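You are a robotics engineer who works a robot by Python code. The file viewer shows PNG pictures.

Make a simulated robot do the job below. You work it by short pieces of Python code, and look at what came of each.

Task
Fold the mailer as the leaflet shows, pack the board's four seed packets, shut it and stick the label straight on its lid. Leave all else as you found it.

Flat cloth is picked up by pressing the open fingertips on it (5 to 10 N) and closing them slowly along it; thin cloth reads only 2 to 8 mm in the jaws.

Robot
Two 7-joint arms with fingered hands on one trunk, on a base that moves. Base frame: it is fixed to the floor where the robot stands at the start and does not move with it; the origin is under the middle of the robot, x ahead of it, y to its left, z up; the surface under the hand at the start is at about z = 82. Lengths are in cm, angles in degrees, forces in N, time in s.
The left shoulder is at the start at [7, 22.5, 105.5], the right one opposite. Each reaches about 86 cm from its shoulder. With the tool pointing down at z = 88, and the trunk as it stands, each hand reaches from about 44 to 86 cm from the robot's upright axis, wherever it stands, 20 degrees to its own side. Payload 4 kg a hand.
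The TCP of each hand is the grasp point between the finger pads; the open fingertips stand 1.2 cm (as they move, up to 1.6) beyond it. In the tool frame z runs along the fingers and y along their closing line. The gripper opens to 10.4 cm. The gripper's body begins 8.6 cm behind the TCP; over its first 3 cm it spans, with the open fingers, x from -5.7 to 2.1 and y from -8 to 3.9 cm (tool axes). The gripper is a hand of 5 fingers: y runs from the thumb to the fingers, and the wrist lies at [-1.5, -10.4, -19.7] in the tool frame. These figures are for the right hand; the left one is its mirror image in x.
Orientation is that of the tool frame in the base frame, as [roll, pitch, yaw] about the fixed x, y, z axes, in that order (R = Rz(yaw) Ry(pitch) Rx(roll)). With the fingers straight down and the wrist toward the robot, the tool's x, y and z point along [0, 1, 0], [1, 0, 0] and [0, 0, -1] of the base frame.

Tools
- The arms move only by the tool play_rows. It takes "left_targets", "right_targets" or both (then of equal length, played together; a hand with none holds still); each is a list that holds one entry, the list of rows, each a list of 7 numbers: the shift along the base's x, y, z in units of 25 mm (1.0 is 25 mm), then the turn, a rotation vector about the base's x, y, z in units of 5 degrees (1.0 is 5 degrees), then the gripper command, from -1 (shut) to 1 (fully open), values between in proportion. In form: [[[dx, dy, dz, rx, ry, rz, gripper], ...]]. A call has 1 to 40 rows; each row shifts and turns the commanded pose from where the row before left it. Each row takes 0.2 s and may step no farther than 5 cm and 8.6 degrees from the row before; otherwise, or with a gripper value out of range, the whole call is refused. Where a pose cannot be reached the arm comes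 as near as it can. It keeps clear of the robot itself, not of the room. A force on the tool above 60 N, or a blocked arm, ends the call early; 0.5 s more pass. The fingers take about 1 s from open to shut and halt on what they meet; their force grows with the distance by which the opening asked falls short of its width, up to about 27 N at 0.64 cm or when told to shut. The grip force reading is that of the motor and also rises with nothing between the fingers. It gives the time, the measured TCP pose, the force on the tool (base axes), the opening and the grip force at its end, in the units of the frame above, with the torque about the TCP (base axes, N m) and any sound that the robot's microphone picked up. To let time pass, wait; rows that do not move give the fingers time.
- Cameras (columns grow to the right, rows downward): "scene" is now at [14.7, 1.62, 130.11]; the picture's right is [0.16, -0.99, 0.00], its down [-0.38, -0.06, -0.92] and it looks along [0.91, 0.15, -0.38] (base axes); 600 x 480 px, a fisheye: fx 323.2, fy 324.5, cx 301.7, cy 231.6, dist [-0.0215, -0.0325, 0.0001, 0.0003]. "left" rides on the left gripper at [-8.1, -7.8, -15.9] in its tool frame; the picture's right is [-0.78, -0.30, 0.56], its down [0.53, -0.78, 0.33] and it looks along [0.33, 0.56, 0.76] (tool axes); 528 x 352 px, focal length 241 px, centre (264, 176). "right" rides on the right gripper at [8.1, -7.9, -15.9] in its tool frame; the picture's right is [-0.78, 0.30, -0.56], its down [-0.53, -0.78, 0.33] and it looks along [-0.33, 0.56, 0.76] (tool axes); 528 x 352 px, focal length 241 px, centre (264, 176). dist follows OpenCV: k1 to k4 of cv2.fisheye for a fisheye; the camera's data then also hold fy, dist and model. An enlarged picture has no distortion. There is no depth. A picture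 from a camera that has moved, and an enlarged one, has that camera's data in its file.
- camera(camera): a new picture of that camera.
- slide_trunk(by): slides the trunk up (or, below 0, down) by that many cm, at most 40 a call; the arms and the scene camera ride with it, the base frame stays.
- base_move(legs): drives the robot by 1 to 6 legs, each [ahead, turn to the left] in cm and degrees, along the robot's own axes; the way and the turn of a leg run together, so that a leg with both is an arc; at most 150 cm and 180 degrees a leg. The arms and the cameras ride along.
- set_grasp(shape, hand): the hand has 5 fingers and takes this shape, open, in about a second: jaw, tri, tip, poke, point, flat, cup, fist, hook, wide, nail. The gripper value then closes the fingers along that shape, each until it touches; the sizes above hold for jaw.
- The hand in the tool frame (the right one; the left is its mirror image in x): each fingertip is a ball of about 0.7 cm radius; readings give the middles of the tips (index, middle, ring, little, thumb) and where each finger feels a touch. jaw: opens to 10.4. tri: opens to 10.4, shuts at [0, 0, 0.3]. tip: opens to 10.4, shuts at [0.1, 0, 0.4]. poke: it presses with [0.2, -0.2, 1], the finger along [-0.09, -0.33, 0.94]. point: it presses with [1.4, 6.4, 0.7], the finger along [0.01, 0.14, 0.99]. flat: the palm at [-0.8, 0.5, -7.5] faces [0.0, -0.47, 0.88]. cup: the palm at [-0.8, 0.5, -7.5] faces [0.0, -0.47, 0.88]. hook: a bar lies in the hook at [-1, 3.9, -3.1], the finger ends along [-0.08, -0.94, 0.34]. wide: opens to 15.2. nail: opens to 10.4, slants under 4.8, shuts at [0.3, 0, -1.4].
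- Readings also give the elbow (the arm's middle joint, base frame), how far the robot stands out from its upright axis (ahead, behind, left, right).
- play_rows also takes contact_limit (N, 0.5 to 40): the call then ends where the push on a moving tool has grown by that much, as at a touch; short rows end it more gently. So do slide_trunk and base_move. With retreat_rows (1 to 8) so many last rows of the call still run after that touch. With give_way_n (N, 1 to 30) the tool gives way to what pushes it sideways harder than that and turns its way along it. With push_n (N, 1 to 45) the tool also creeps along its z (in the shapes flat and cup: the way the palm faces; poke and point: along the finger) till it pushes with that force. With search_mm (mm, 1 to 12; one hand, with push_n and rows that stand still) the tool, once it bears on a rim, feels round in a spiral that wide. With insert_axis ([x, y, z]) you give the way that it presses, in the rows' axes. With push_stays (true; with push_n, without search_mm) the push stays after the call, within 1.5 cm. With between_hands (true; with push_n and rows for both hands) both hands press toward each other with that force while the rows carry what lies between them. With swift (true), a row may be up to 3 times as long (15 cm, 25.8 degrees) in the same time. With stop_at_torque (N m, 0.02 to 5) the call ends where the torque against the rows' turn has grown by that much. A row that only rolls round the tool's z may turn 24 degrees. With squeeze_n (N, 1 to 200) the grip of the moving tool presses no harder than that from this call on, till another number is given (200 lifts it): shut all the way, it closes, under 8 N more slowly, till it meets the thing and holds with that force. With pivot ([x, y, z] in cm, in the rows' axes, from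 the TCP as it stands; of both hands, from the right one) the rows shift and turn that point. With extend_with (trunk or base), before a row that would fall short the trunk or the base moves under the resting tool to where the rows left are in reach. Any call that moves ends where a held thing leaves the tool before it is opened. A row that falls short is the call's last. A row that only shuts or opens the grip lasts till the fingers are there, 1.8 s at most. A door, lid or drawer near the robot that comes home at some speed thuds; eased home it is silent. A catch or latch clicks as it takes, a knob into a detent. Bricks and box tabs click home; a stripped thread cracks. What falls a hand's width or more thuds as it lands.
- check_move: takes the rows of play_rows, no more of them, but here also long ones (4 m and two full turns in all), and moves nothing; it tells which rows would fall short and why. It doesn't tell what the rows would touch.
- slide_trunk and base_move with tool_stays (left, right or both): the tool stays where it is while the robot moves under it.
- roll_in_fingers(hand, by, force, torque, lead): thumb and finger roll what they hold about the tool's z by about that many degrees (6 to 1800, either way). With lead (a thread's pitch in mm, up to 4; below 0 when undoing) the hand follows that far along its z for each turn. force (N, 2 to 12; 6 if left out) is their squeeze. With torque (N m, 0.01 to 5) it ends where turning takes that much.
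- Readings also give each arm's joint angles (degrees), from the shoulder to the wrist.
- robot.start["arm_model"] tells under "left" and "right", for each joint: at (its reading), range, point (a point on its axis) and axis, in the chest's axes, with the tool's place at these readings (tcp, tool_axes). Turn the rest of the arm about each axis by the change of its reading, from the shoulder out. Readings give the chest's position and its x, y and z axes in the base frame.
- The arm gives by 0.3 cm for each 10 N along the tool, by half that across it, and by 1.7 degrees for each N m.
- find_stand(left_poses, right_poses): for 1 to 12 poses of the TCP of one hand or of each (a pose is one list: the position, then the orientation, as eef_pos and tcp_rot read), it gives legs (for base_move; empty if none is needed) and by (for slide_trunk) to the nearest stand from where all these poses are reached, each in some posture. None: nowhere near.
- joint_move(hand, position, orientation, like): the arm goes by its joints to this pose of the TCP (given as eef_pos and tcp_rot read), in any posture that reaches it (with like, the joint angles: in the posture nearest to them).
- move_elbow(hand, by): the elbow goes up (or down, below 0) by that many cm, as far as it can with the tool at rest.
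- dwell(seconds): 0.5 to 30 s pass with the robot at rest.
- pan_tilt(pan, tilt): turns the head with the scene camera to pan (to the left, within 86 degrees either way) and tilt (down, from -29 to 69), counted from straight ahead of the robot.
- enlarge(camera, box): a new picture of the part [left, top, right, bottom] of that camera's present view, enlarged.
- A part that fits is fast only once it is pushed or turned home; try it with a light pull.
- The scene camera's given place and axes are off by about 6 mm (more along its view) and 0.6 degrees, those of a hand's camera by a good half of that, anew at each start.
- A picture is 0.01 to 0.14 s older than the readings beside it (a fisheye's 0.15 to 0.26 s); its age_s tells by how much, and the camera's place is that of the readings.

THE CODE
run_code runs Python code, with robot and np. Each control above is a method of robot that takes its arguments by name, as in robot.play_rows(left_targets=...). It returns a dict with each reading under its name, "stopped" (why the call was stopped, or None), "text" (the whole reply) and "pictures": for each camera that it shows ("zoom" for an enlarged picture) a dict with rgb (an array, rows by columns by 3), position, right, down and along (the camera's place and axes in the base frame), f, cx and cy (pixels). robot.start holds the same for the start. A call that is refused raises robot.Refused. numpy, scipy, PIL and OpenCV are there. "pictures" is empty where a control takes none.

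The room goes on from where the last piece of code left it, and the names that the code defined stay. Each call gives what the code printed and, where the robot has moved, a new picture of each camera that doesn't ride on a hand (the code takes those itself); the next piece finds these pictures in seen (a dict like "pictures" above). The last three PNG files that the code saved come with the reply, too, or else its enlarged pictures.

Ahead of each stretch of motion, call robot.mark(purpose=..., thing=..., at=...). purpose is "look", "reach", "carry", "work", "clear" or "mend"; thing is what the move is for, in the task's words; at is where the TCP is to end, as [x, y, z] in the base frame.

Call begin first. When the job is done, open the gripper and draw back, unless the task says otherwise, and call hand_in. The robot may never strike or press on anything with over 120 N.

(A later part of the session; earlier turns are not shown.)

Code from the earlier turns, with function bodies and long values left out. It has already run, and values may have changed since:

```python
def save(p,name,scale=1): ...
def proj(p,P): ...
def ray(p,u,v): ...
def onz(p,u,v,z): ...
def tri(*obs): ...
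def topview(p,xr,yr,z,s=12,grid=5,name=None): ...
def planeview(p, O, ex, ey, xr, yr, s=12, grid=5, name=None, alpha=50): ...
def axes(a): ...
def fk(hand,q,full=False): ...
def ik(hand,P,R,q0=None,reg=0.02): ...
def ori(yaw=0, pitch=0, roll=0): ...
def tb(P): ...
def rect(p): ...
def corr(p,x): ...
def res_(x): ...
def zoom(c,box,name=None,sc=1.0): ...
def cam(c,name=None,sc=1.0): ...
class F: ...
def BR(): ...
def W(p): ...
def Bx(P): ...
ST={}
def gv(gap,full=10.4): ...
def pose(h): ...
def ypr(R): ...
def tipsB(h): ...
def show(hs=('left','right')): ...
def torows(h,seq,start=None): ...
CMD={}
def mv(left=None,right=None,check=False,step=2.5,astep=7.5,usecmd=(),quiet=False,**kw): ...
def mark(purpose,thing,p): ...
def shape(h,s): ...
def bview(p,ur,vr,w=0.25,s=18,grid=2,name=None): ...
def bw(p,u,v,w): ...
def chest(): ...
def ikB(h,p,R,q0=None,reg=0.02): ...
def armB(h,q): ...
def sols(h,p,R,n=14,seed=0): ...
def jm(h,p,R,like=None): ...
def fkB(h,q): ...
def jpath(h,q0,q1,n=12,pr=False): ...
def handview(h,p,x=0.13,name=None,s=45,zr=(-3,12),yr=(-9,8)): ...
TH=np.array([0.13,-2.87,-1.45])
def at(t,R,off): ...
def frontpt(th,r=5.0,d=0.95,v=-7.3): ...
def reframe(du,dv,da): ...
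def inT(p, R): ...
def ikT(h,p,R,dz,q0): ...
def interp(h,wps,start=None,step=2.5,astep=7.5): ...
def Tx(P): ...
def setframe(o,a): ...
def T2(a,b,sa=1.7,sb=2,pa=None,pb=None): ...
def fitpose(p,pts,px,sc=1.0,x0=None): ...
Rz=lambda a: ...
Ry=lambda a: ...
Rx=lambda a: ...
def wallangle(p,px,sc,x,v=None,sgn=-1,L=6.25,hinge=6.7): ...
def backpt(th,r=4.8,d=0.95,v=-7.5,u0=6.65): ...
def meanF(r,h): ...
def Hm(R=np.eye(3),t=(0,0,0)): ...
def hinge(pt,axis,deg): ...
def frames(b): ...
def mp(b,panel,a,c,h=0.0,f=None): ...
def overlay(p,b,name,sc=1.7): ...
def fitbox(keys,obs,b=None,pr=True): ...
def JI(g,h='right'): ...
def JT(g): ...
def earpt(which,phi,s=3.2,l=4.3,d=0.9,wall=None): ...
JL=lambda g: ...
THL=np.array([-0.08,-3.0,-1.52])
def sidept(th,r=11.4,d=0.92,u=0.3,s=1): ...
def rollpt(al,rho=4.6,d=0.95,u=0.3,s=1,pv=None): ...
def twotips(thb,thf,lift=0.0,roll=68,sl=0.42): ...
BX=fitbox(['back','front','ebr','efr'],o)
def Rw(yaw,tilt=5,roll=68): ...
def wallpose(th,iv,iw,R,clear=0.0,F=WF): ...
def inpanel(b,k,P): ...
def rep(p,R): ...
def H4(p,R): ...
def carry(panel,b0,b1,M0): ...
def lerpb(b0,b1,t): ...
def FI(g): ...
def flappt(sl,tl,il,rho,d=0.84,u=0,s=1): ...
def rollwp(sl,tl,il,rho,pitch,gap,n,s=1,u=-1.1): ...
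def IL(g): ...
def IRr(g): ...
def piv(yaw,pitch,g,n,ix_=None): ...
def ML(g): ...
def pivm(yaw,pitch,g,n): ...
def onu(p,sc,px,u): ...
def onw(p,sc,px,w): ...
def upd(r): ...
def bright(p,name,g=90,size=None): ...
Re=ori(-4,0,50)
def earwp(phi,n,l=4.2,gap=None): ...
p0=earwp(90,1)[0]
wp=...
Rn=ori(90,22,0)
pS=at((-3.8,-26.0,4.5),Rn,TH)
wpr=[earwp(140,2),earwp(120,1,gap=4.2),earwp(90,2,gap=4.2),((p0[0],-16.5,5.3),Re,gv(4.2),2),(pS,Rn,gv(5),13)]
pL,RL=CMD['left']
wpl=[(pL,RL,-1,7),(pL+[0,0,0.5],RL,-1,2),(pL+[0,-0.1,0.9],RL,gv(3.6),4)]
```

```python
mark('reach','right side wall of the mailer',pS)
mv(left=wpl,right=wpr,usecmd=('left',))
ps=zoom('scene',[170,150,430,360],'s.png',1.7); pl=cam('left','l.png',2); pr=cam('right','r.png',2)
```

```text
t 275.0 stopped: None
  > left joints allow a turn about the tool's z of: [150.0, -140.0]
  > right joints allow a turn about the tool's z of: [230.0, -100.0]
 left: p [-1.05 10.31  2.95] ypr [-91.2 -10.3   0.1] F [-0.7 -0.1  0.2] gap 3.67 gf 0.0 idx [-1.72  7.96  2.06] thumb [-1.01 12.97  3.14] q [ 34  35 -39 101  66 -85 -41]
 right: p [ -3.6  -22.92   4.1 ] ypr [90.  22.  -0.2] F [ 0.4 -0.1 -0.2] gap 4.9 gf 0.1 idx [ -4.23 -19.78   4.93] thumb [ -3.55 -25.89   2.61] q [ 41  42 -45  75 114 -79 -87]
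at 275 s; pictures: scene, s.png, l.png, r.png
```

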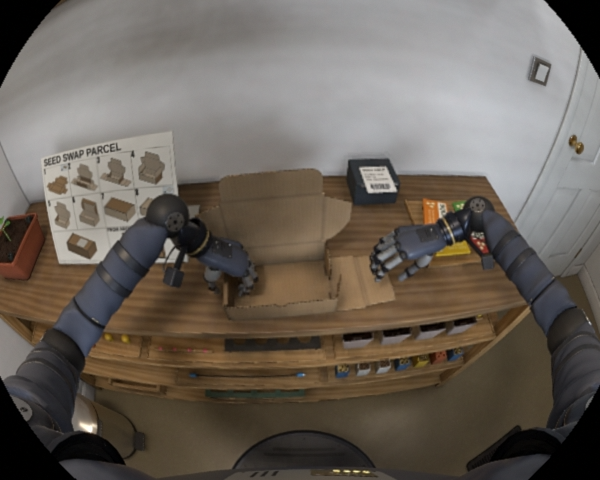

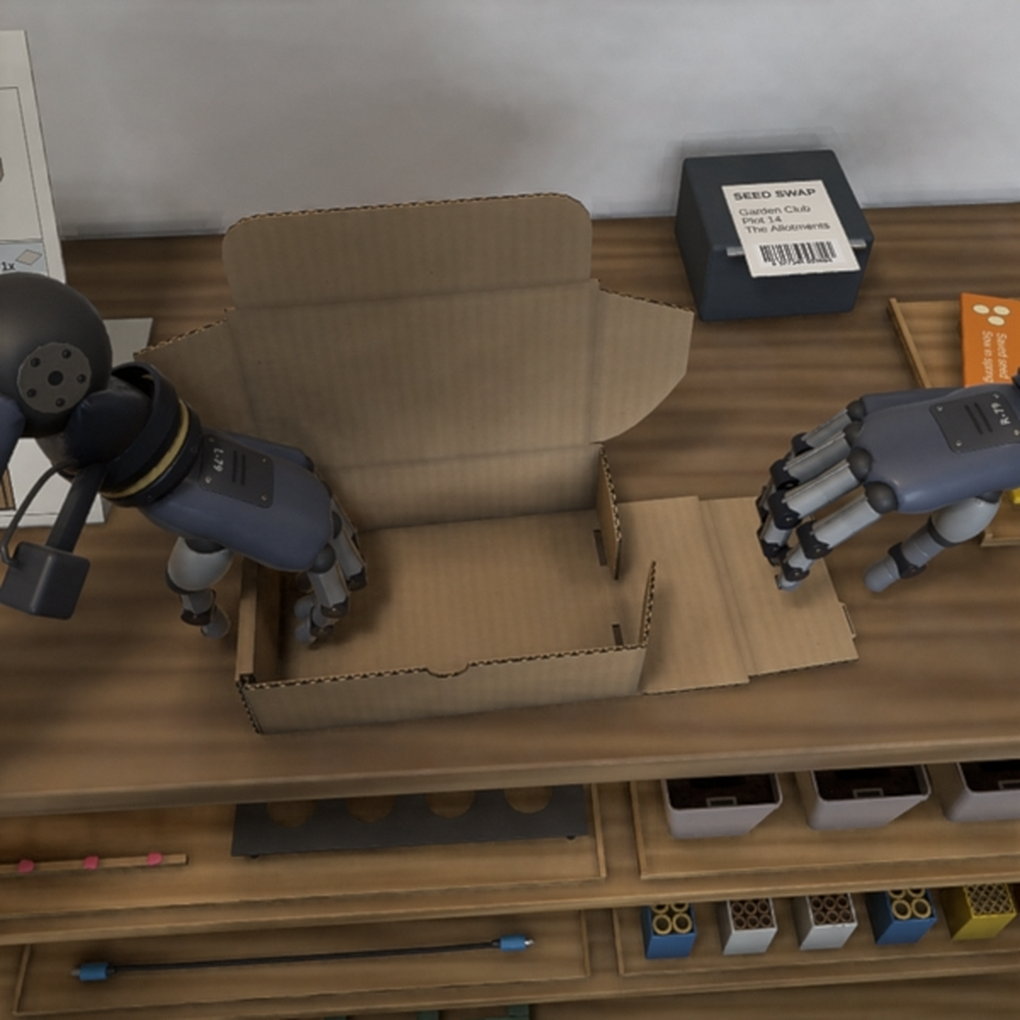

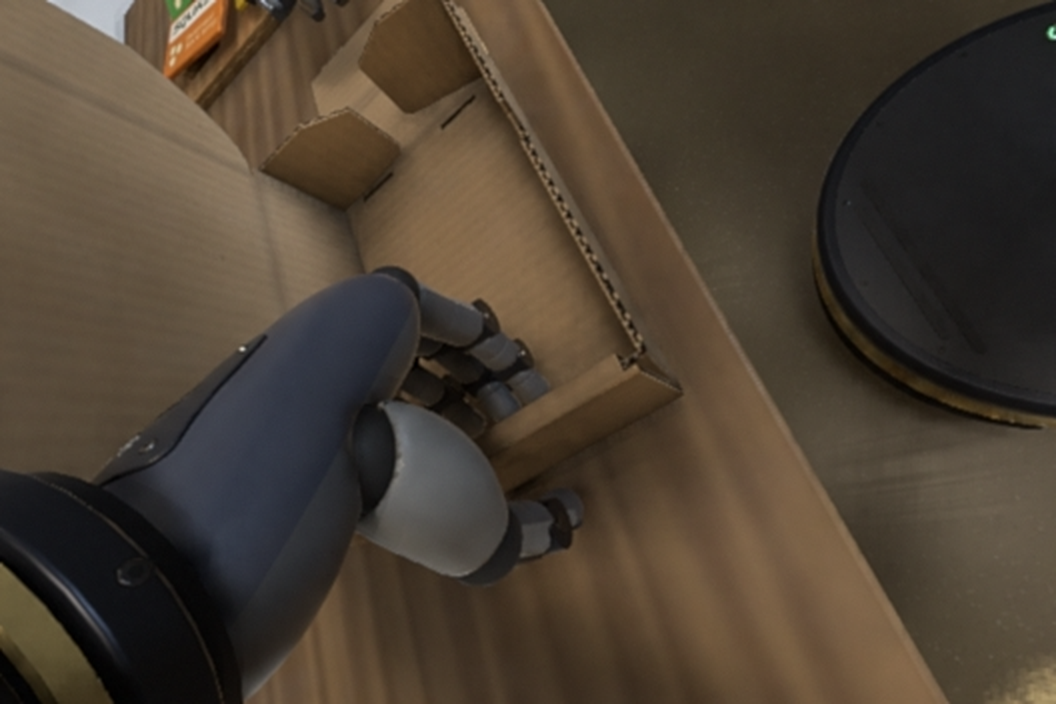

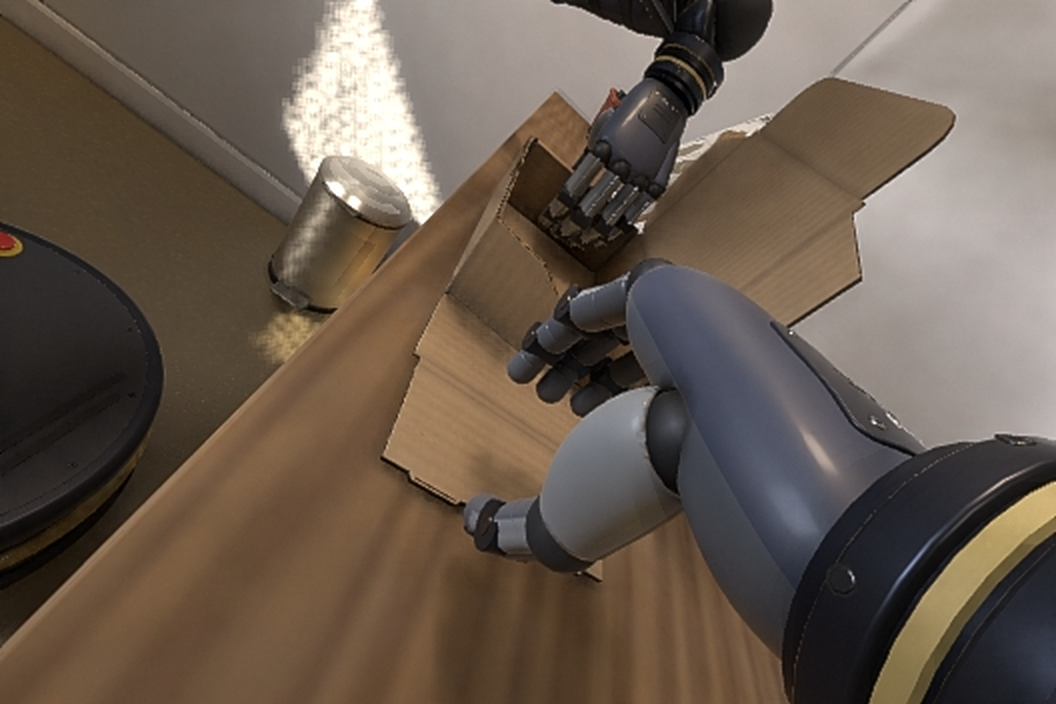

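```python
obs=[(ps,1.7,'front',(-13,10.45),(245,685)),(ps,1.7,'front',(-6.7,10.45,-0.14),(260,733)),(ps,1.7,'front',(-6.7,-10.45,-0.14),(640,694)),(ps,1.7,'front',(-13,-10.45),(648,646)),
(ps,1.7,'floor',(3.5,-10.2,0.14),(601,547)),(ps,1.7,'ir',(-6.05,-23.85),(858,658)),(ps,1.7,'sr',(-6.8,-17.05),(749,683)),(ps,1.7,'sr',(6.8,-17.05),(697,496)),
(ps,1.7,'dr',(23.35,-15),(693,312)),(ps,1.7,'dl',(23.35,15),(135,355)),(ps,1.7,'ebr',(11.3,-16.6),(619,540)),(ps,1.7,'ebr',(7.1,-16.5),(615,577)),(ps,1.7,'efr',(-11.3,-16.6),(654,563)),
(pl,2,'floor',(-3.5,-10.2,0.14),(458,112)),(pl,2,'floor',(3.5,-10.2,0.14),(378,186)),(pl,2,'back',(13,-10.45),(259,168)),(pl,2,'ebr',(11.3,-16.6),(348,109)),(pl,2,'ebr',(7.0,-16.6),(401,147)),
(pl,2,'efr',(-7.0,-16.6),(407,114)),(pl,2,'efr',(-11.3,-16.6),(359,62)),(pl,2,'sl',(-6.8,10.8,-0.14),(681,394)),(pr,2,'front',(-13,10.45),(530,139)),(pr,2,'sr',(-6.8,-17.05),(414,354)),(pr,2,'ir',(-6.05,-23.85),(383,457)),(pr,2,'ir',(6.05,-23.85),(601,581)),(pr,2,'efr',(-11.3,-16.6),(548,267))]
b=fitbox(['u','v','yaw','front','back','ebr','efr'],obs); BX.update(b)
overlay(ps,BX,'s.png',1.7); overlay(pr,BX,'r.png',2)
z=zoom('right',[230,55,350,155]); bright(z,'z.png',130,(1000,833))
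```

```text
{'u': -0.28, 'v': -0.09, 'yaw': -2.45, 'front': 84.68, 'back': 88.92, 'ebr': 89.44, 'efr': 74.53} res cm [0.13 0.39 0.27 0.1  0.13 0.19 0.04 0.07 0.19 0.01 0.09 0.21 0.12 0.13
 0.12 0.54 0.11 0.3  0.04 0.19 0.35 0.55 0.33 0.16 0.12 2.3 ]
at 275 s; pictures: s.png, r.png, z.png
```

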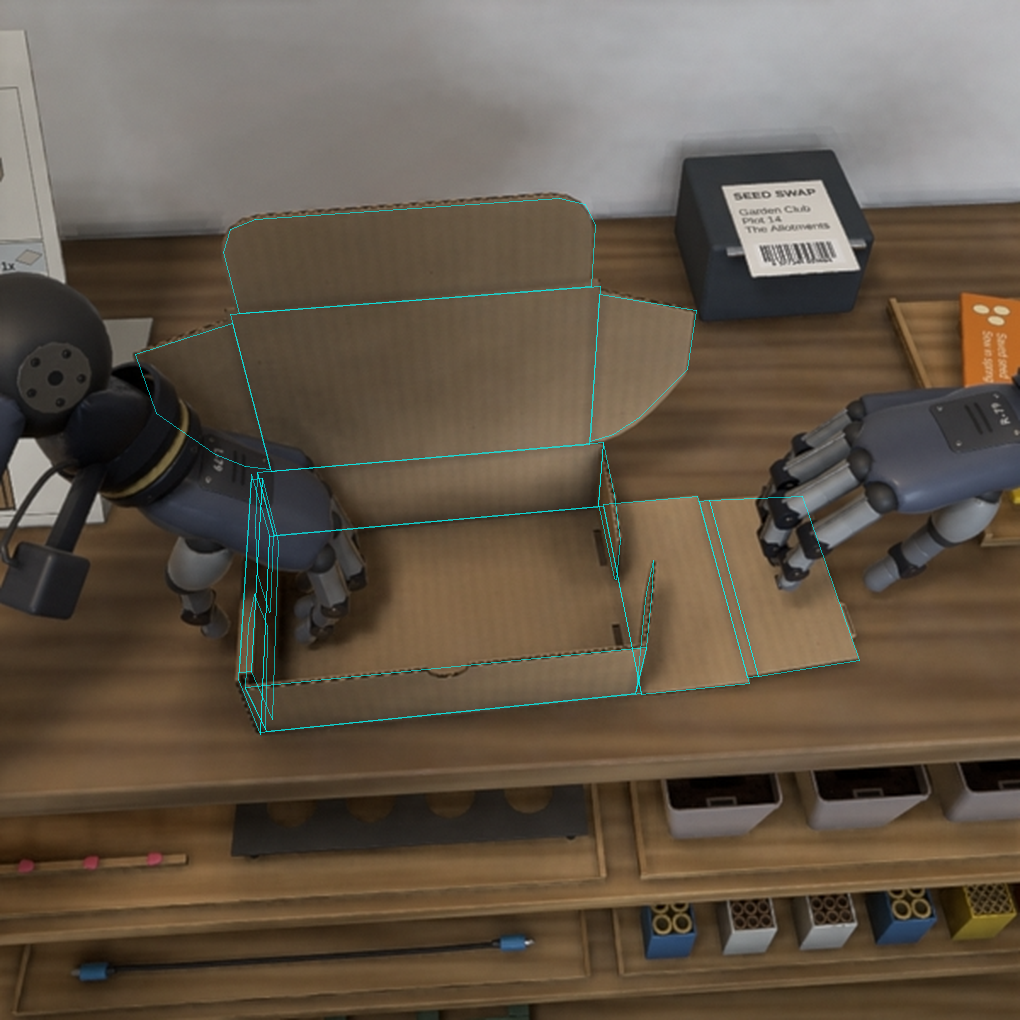

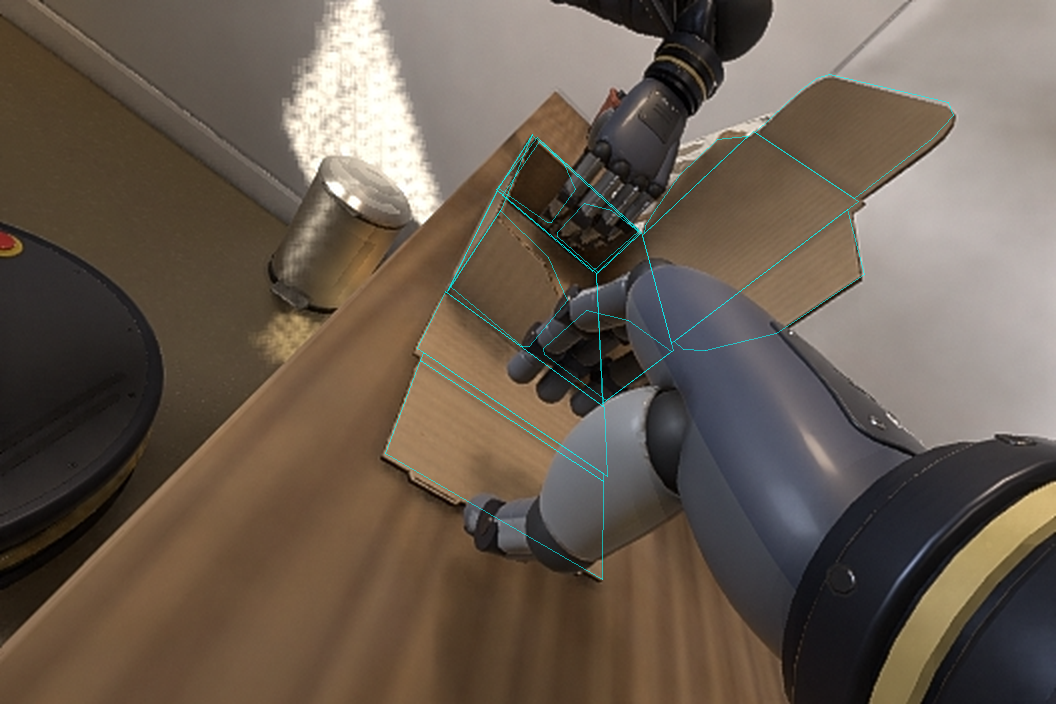

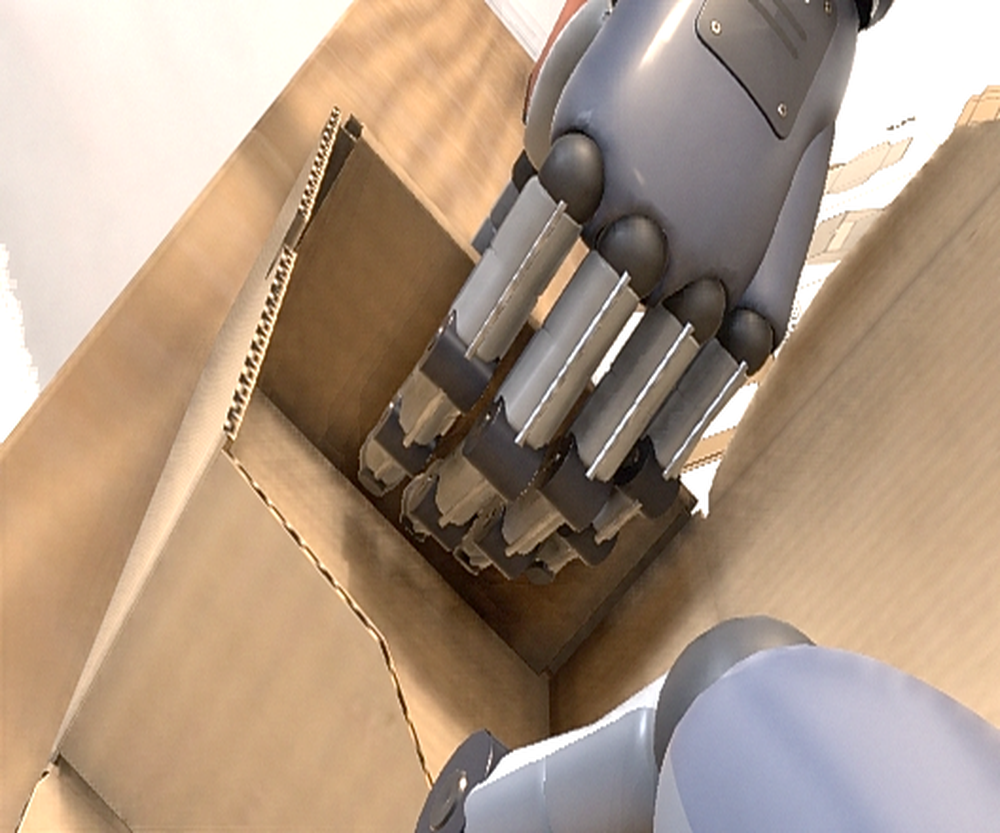

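```python
reframe(BX['u'],BX['v'],BX['yaw']); BX.update(u=0,v=0,yaw=0)
p,R=pose('left'); print(p,ypr(R))
RF=ori(-2,0,0)
wpl=[(p+[0,0,6.0],ori(-86,-8,0),gv(3.6),3),((-3.5,6.0,10.5),ori(-50,-4,0),gv(3.6),5),((-6.7,0.6,8.6),ori(-8,0,0),gv(3.6),6),((-6.95,0.2,3.1),RF,gv(3.6),3)]
mv(left=wpl,check=True)
mark('reach','front wall of the mailer',(-6.95,0.2,3.1))
mv(left=wpl)
ps=zoom('scene',[170,150,430,360],'s.png',1.7); pl=cam('left','l.png',2); pr=cam('right','r.png',2)
overlay(pl,BX,'l.png',2)
```

```text
[-1.21600247 10.35364704  2.95      ] [-88.8 -10.3   0.1]
17 rows: every row is in reach
left fingertips at the last pose, as now bent (base frame): [[53.1, 28.0, 84.5], [53.6, 29.6, 84.5], [54.2, 31.2, 84.9], [54.8, 32.5, 86.1], [48.4, 30.1, 84.6]]
t 278.8 stopped: None
  > left joints allow a turn about the tool's z of: [260.0, -40.0]
 left: p [-7.06  0.47  2.84] ypr [-1.9 -0.3  0.1] F [-0.9  0.1  0.6] gap 3.67 gf 0.1 idx [-4.6  -0.23  2.38] thumb [-9.71  0.53  2.56] q [  19   16  -51  121   -6 -100   55]
at 279 s; pictures: scene, s.png, r.png, l.png
```

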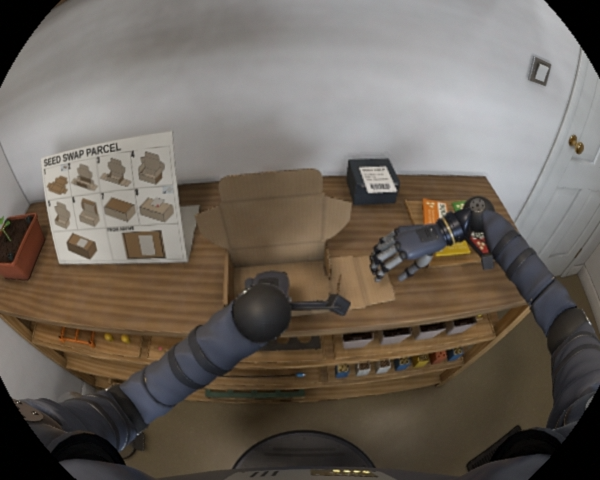

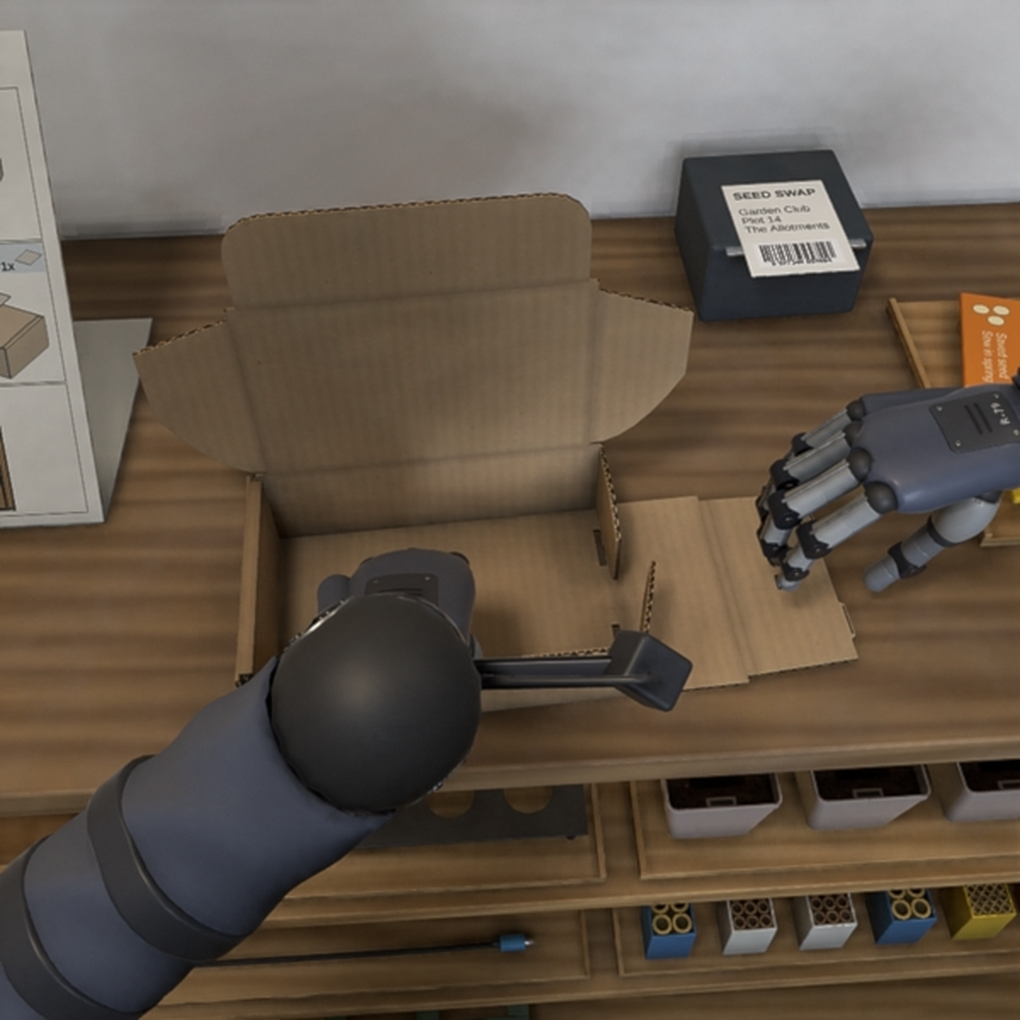

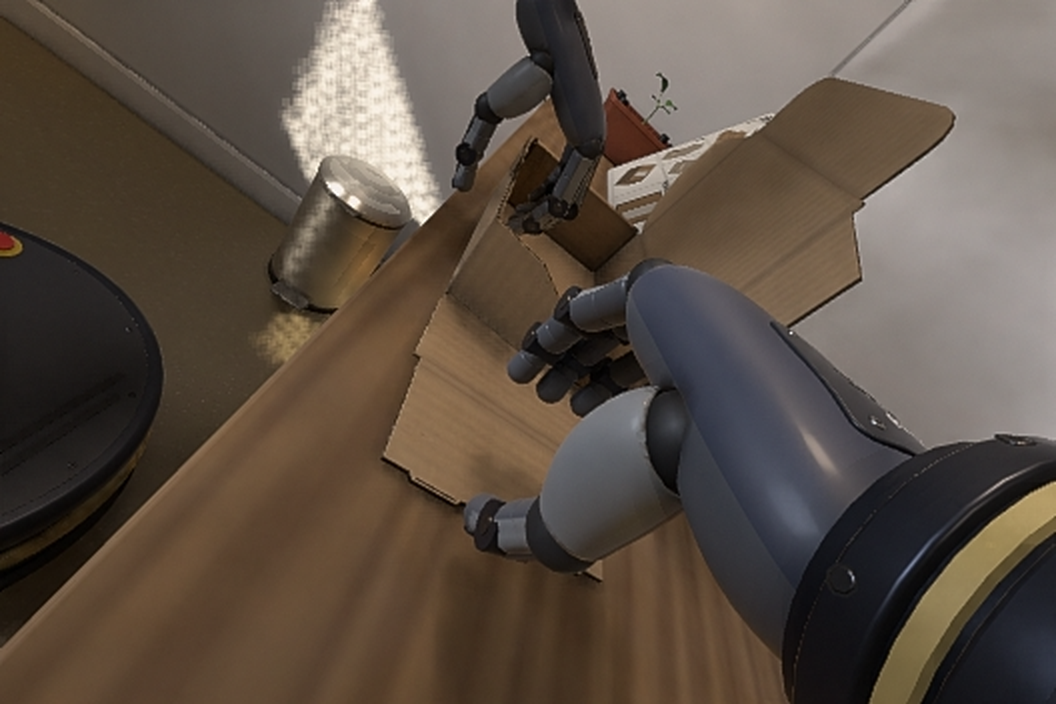

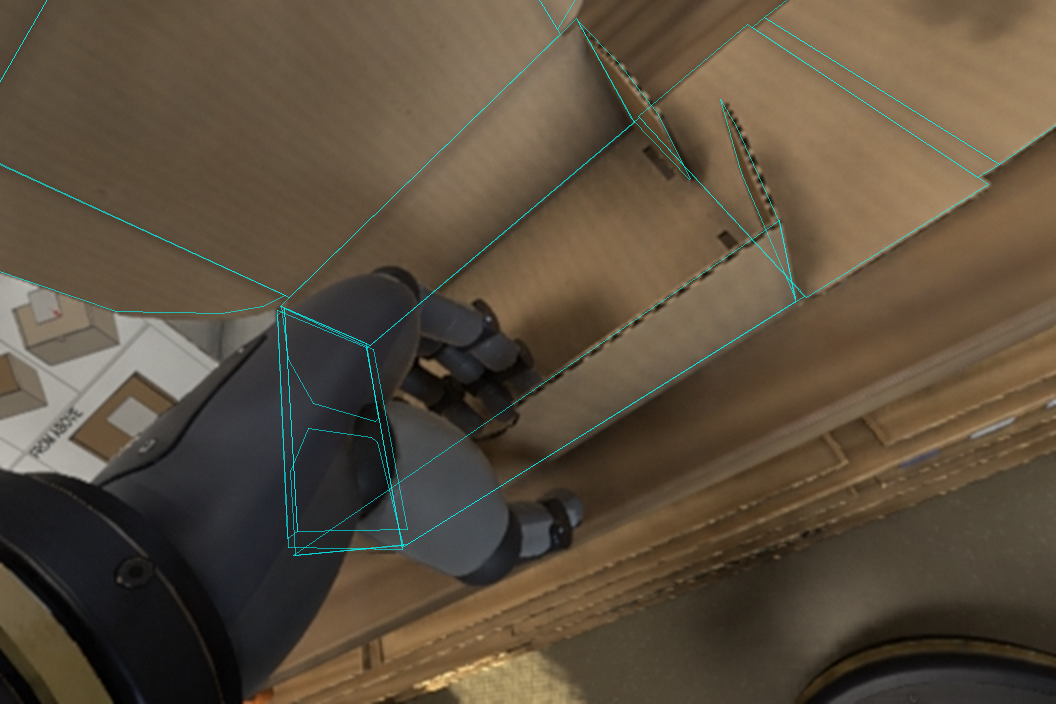

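```python
print([j['range'] for j in robot.start['arm_model']['right']['joints']] if 'joints' in robot.start['arm_model']['right'] else robot.start['arm_model']['right'].keys())
p,R=pose('left')
pP=np.array([-6.9,0.4,2.95])
wpl=[(pP,RF,-1,3),(pP,RF,-1,1),(pP+[0.25,0,-0.6],RF,-1,2)]
Rn=ori(90,22,0); gR=4.9
def ew(phi,l,n): return (at(earpt('efr',phi,4.4,l,0.84,wall=87),Rn,IRr(gR)),Rn,gv(gR),n)
wpr=[(at((-3.9,-14.2,4.6),Rn,IRr(gR)),Rn,gv(gR),6),ew(95,3.2,2),ew(125,3.4,2),ew(150,3.7,2),ew(168,4.0,2)]
for w in wpr: print(np.round(w[0],2))
mv(left=wpl,right=wpr,check=True)
```

```text
dict_keys(['at', 'range', 'point', 'axis', 'slides', 'tcp', 'tool_axes'])
[ -3.3  -17.25   3.74]
[ -3.07 -14.06   3.85]
[ -3.07 -12.24   3.85]
[ -3.76 -10.72   3.81]
[-4.68 -9.76  3.77]
14 rows: every row is in reach
left fingertips at the last pose, as now bent (base frame): [[53.5, 27.8, 84.1], [54.0, 29.4, 84.1], [54.6, 31.0, 84.5], [55.2, 32.3, 85.7], [48.8, 29.9, 84.1]]
right fingertips at the last pose, as now bent (base frame): [[50.6, 22.3, 86.7], [52.2, 21.8, 86.7], [53.9, 21.3, 87.1], [55.2, 20.7, 88.3], [49.6, 16.3, 84.3]]
at 279 s; pictures: scene
```

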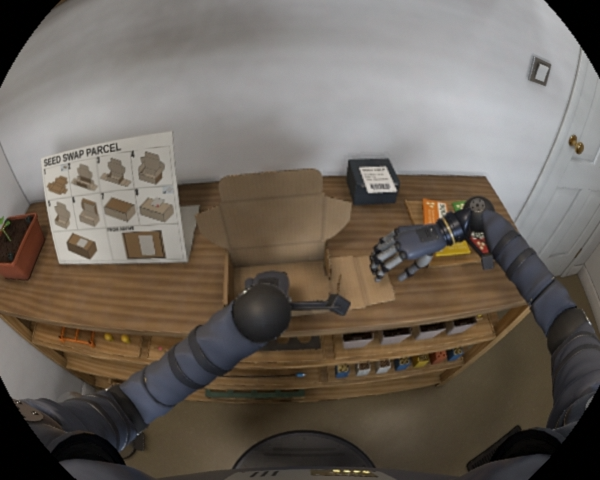

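```python
print(robot.start['arm_model']['right']['range'])
wpr[-1]=ew(163,4.0,2)
mark('mend','front right ear of the mailer',wpr[-1][0])
mv(left=wpl,right=wpr)
ps=zoom('scene',[170,150,430,360],'s.png',1.7); pl=cam('left','l.png',2); pr=cam('right','r.png',2)
```

```text
[[-66.0, 170.0], [-23.0, 147.0], [-147.0, 147.0], [2.0, 144.0], [-164.0, 164.0], [-115.0, 115.0], [-172.0, 172.0]]
t 282.1 stopped: None
  > left_touch: [[-0.5, 0.17, 0.39], [0.85, -0.08, 0.39], [2.66, -0.31, -0.01], -, [0.02, -0.25, 0.12]]
  > right_touch: [[1.28, 3.77, -0.98], -, -, -, -]
  > left joints allow a turn about the tool's z of: [260.0, -40.0]
  > right joints allow a turn about the tool's z of: [150.0, -130.0]
 left: p [-6.47  0.31  2.42] ypr [-2.   0.3 -0.1] F [-0.9  1.2 -0.1] gap 0.0 gf 26.9 idx [-5.99 -0.26  1.99] thumb [-7.24  0.3   2.25] q [ 18  16 -51 120  -7 -98  55]
 right: p [-4.33 -9.9   3.74] ypr [89.7 21.9 -0.1] F [ 1.3 -0.7  0.8] gap 4.95 gf 0.1 idx [-4.94 -6.76  4.57] thumb [ -4.3  -12.88   2.25] q [ 38  35 -51  90 104 -63 -70]
at 282 s; pictures: scene, s.png, l.png, r.png
```

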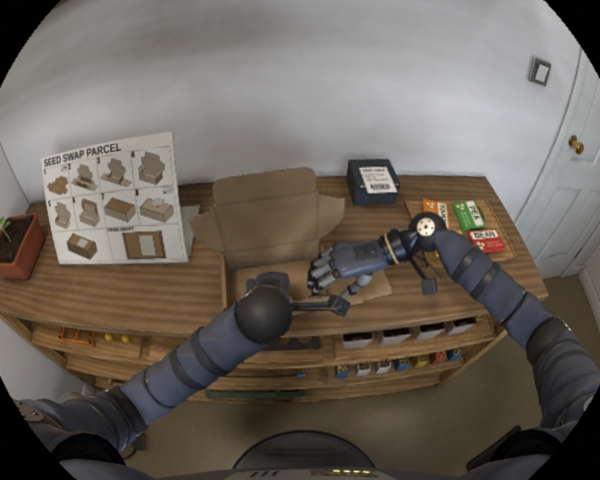

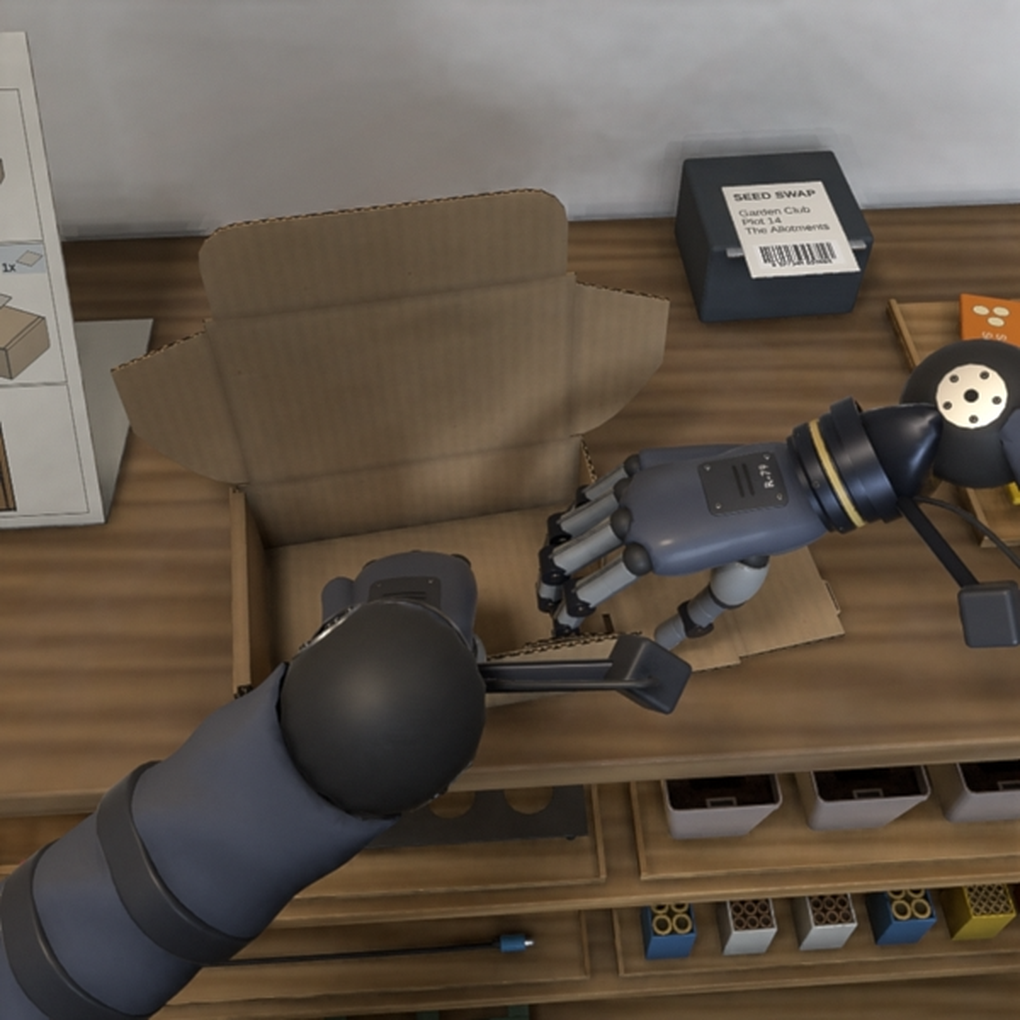

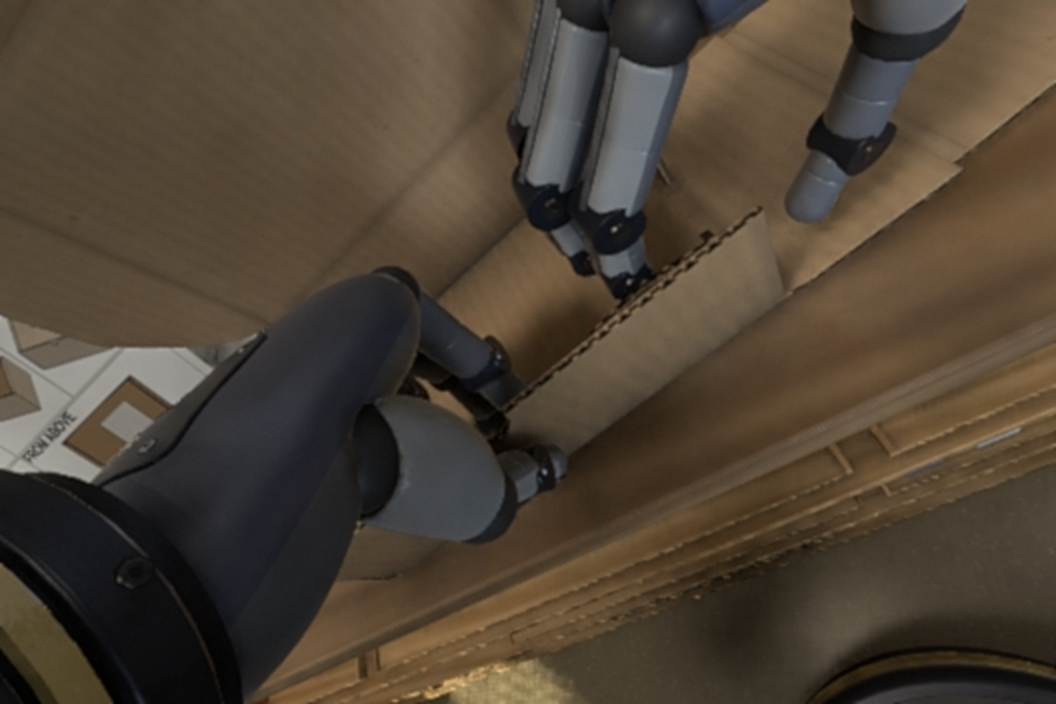

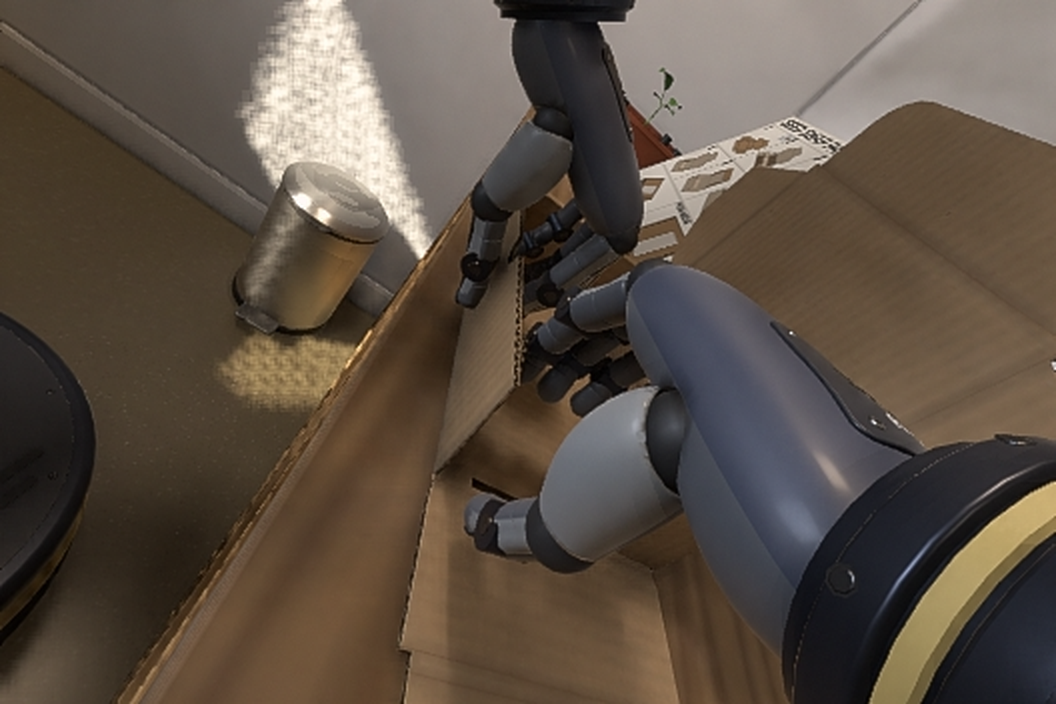

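```python
obs=[(ps,1.7,'sl',(-6.8,17.05),(234,697)),(ps,1.7,'ir',(-6.05,-23.85),(845,632)),(ps,1.7,'sr',(-6.8,-17.05),(739,663)),(ps,1.7,'back',(13,-10.45),(583,435)),(ps,1.7,'back',(13,10.45),(240,486)),
(ps,1.7,'dr',(23.35,-15),(670,299)),(ps,1.7,'dl',(23.35,15),(112,371)),(ps,1.7,'floor',(6.56,10.0,0.14),(269,547)),
(pl,2,'front',(-13,-10.45),(761,207)),(pl,2,'sr',(-6.8,-10.8),(789,292)),(pl,2,'sr',(-6.8,-17.05),(962,170)),(pr,2,'front',(-13,-10.45),(517,386)),(pr,2,'sr',(-6.8,-10.8),(436,474)),(pr,2,'sr',(-6.8,-17.05),(398,649))]
b=fitbox(['u','v','yaw','front','back'],obs); BX.update(b); BX['efr']=178
overlay(ps,BX,'s.png',1.7)
```

```text
{'u': 0.02, 'v': 0.59, 'yaw': 4.34, 'front': 84.7, 'back': 88.59} res cm [0.25 0.15 0.14 0.01 0.09 0.05 0.05 0.29 0.05 0.16 0.06 0.31 0.12 0.32]
at 282 s; pictures: s.png
```

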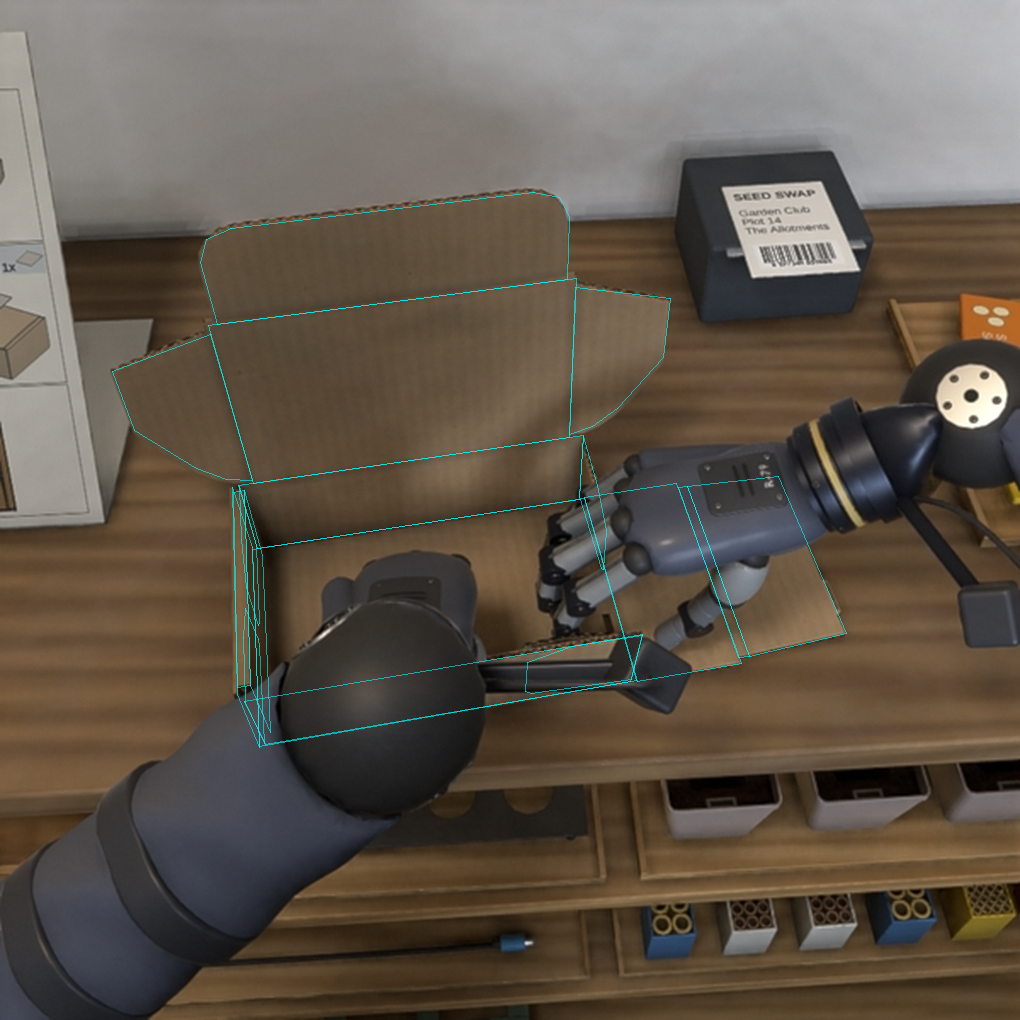

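```python
reframe(BX['u'],BX['v'],BX['yaw']); BX.update(u=0,v=0,yaw=0)
p,R=pose('right'); print(p,ypr(R), pose('left')[0], ypr(pose('left')[1]))
Rn=ori(86,22,0)
def ew(phi,l,n): return (at(earpt('efr',phi,4.4,l,0.95,wall=85),Rn,IRr(gR)),Rn,gv(gR),n)
pS=at((-3.8,-26.0,4.5),ori(88,22,0),TH)
wpr=[ew(150,3.7,2),ew(125,3.4,2),ew(100,3.2,3),ew(80,3.2,3),(pS,ori(88,22,0),gv(gR),4)]
mark('reach','right side wall of the mailer',pS)
mv(right=wpr)
shape('right','nail'); show()
ps=zoom('scene',[170,150,430,360],'s.png',1.7); pl=cam('left','l.png',2); pr=cam('right','r.png',2)
overlay(pl,dict(BX,efr=90),'l.png',2)
```

```text
[ -5.12477719 -10.13257566   3.74      ] [85.4 21.9 -0.1] [-6.48562091  0.20854151  2.42      ] [-6.3  0.3 -0.1]
t 285.6 stopped: None
  > left_touch: [[-0.6, 0.15, 0.45], [0.85, -0.05, 0.38], [2.61, -0.32, 0.0], -, [0.02, -0.3, 0.17]]
  > right joints allow a turn about the tool's z of: [230.0, -100.0]
 right: p [ -3.77 -22.79   4.43] ypr [88.  22.2 -0.1] F [ 0.1  0.1 -0.6] gap 4.96 gf 0.0 idx [ -4.21 -19.79   5.25] thumb [ -3.83 -25.76   2.93] q [ 42  41 -46  74 114 -79 -87]
t 286.5 stopped: None
  > left_touch: [[-0.54, 0.1, 0.38], [1.32, -0.12, 0.27], [2.72, -0.32, 0.01], -, [0.01, -0.29, 0.26]]
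 left: p [-6.6   0.16  2.45] ypr [-6.3  0.3 -0.1] F [ 0.3 -1.5  0. ] gap 0.0 gf 26.8 idx [-6.17 -0.45  2.02] thumb [-7.32  0.3   2.31] q [ 18  16 -51 120  -7 -98  55]
 right: p [ -3.79 -22.79   4.41] ypr [87.9 22.2 -0.1] F [ 0.1 -0.5 -1. ] gap 8.89 gf 0.0 idx [ -3.6  -17.38   6.45] thumb [ -4.02 -28.21   2.14] q [ 42  41 -46  74 114 -79 -87]
at 288 s; pictures: scene, s.png, r.png, l.png
```

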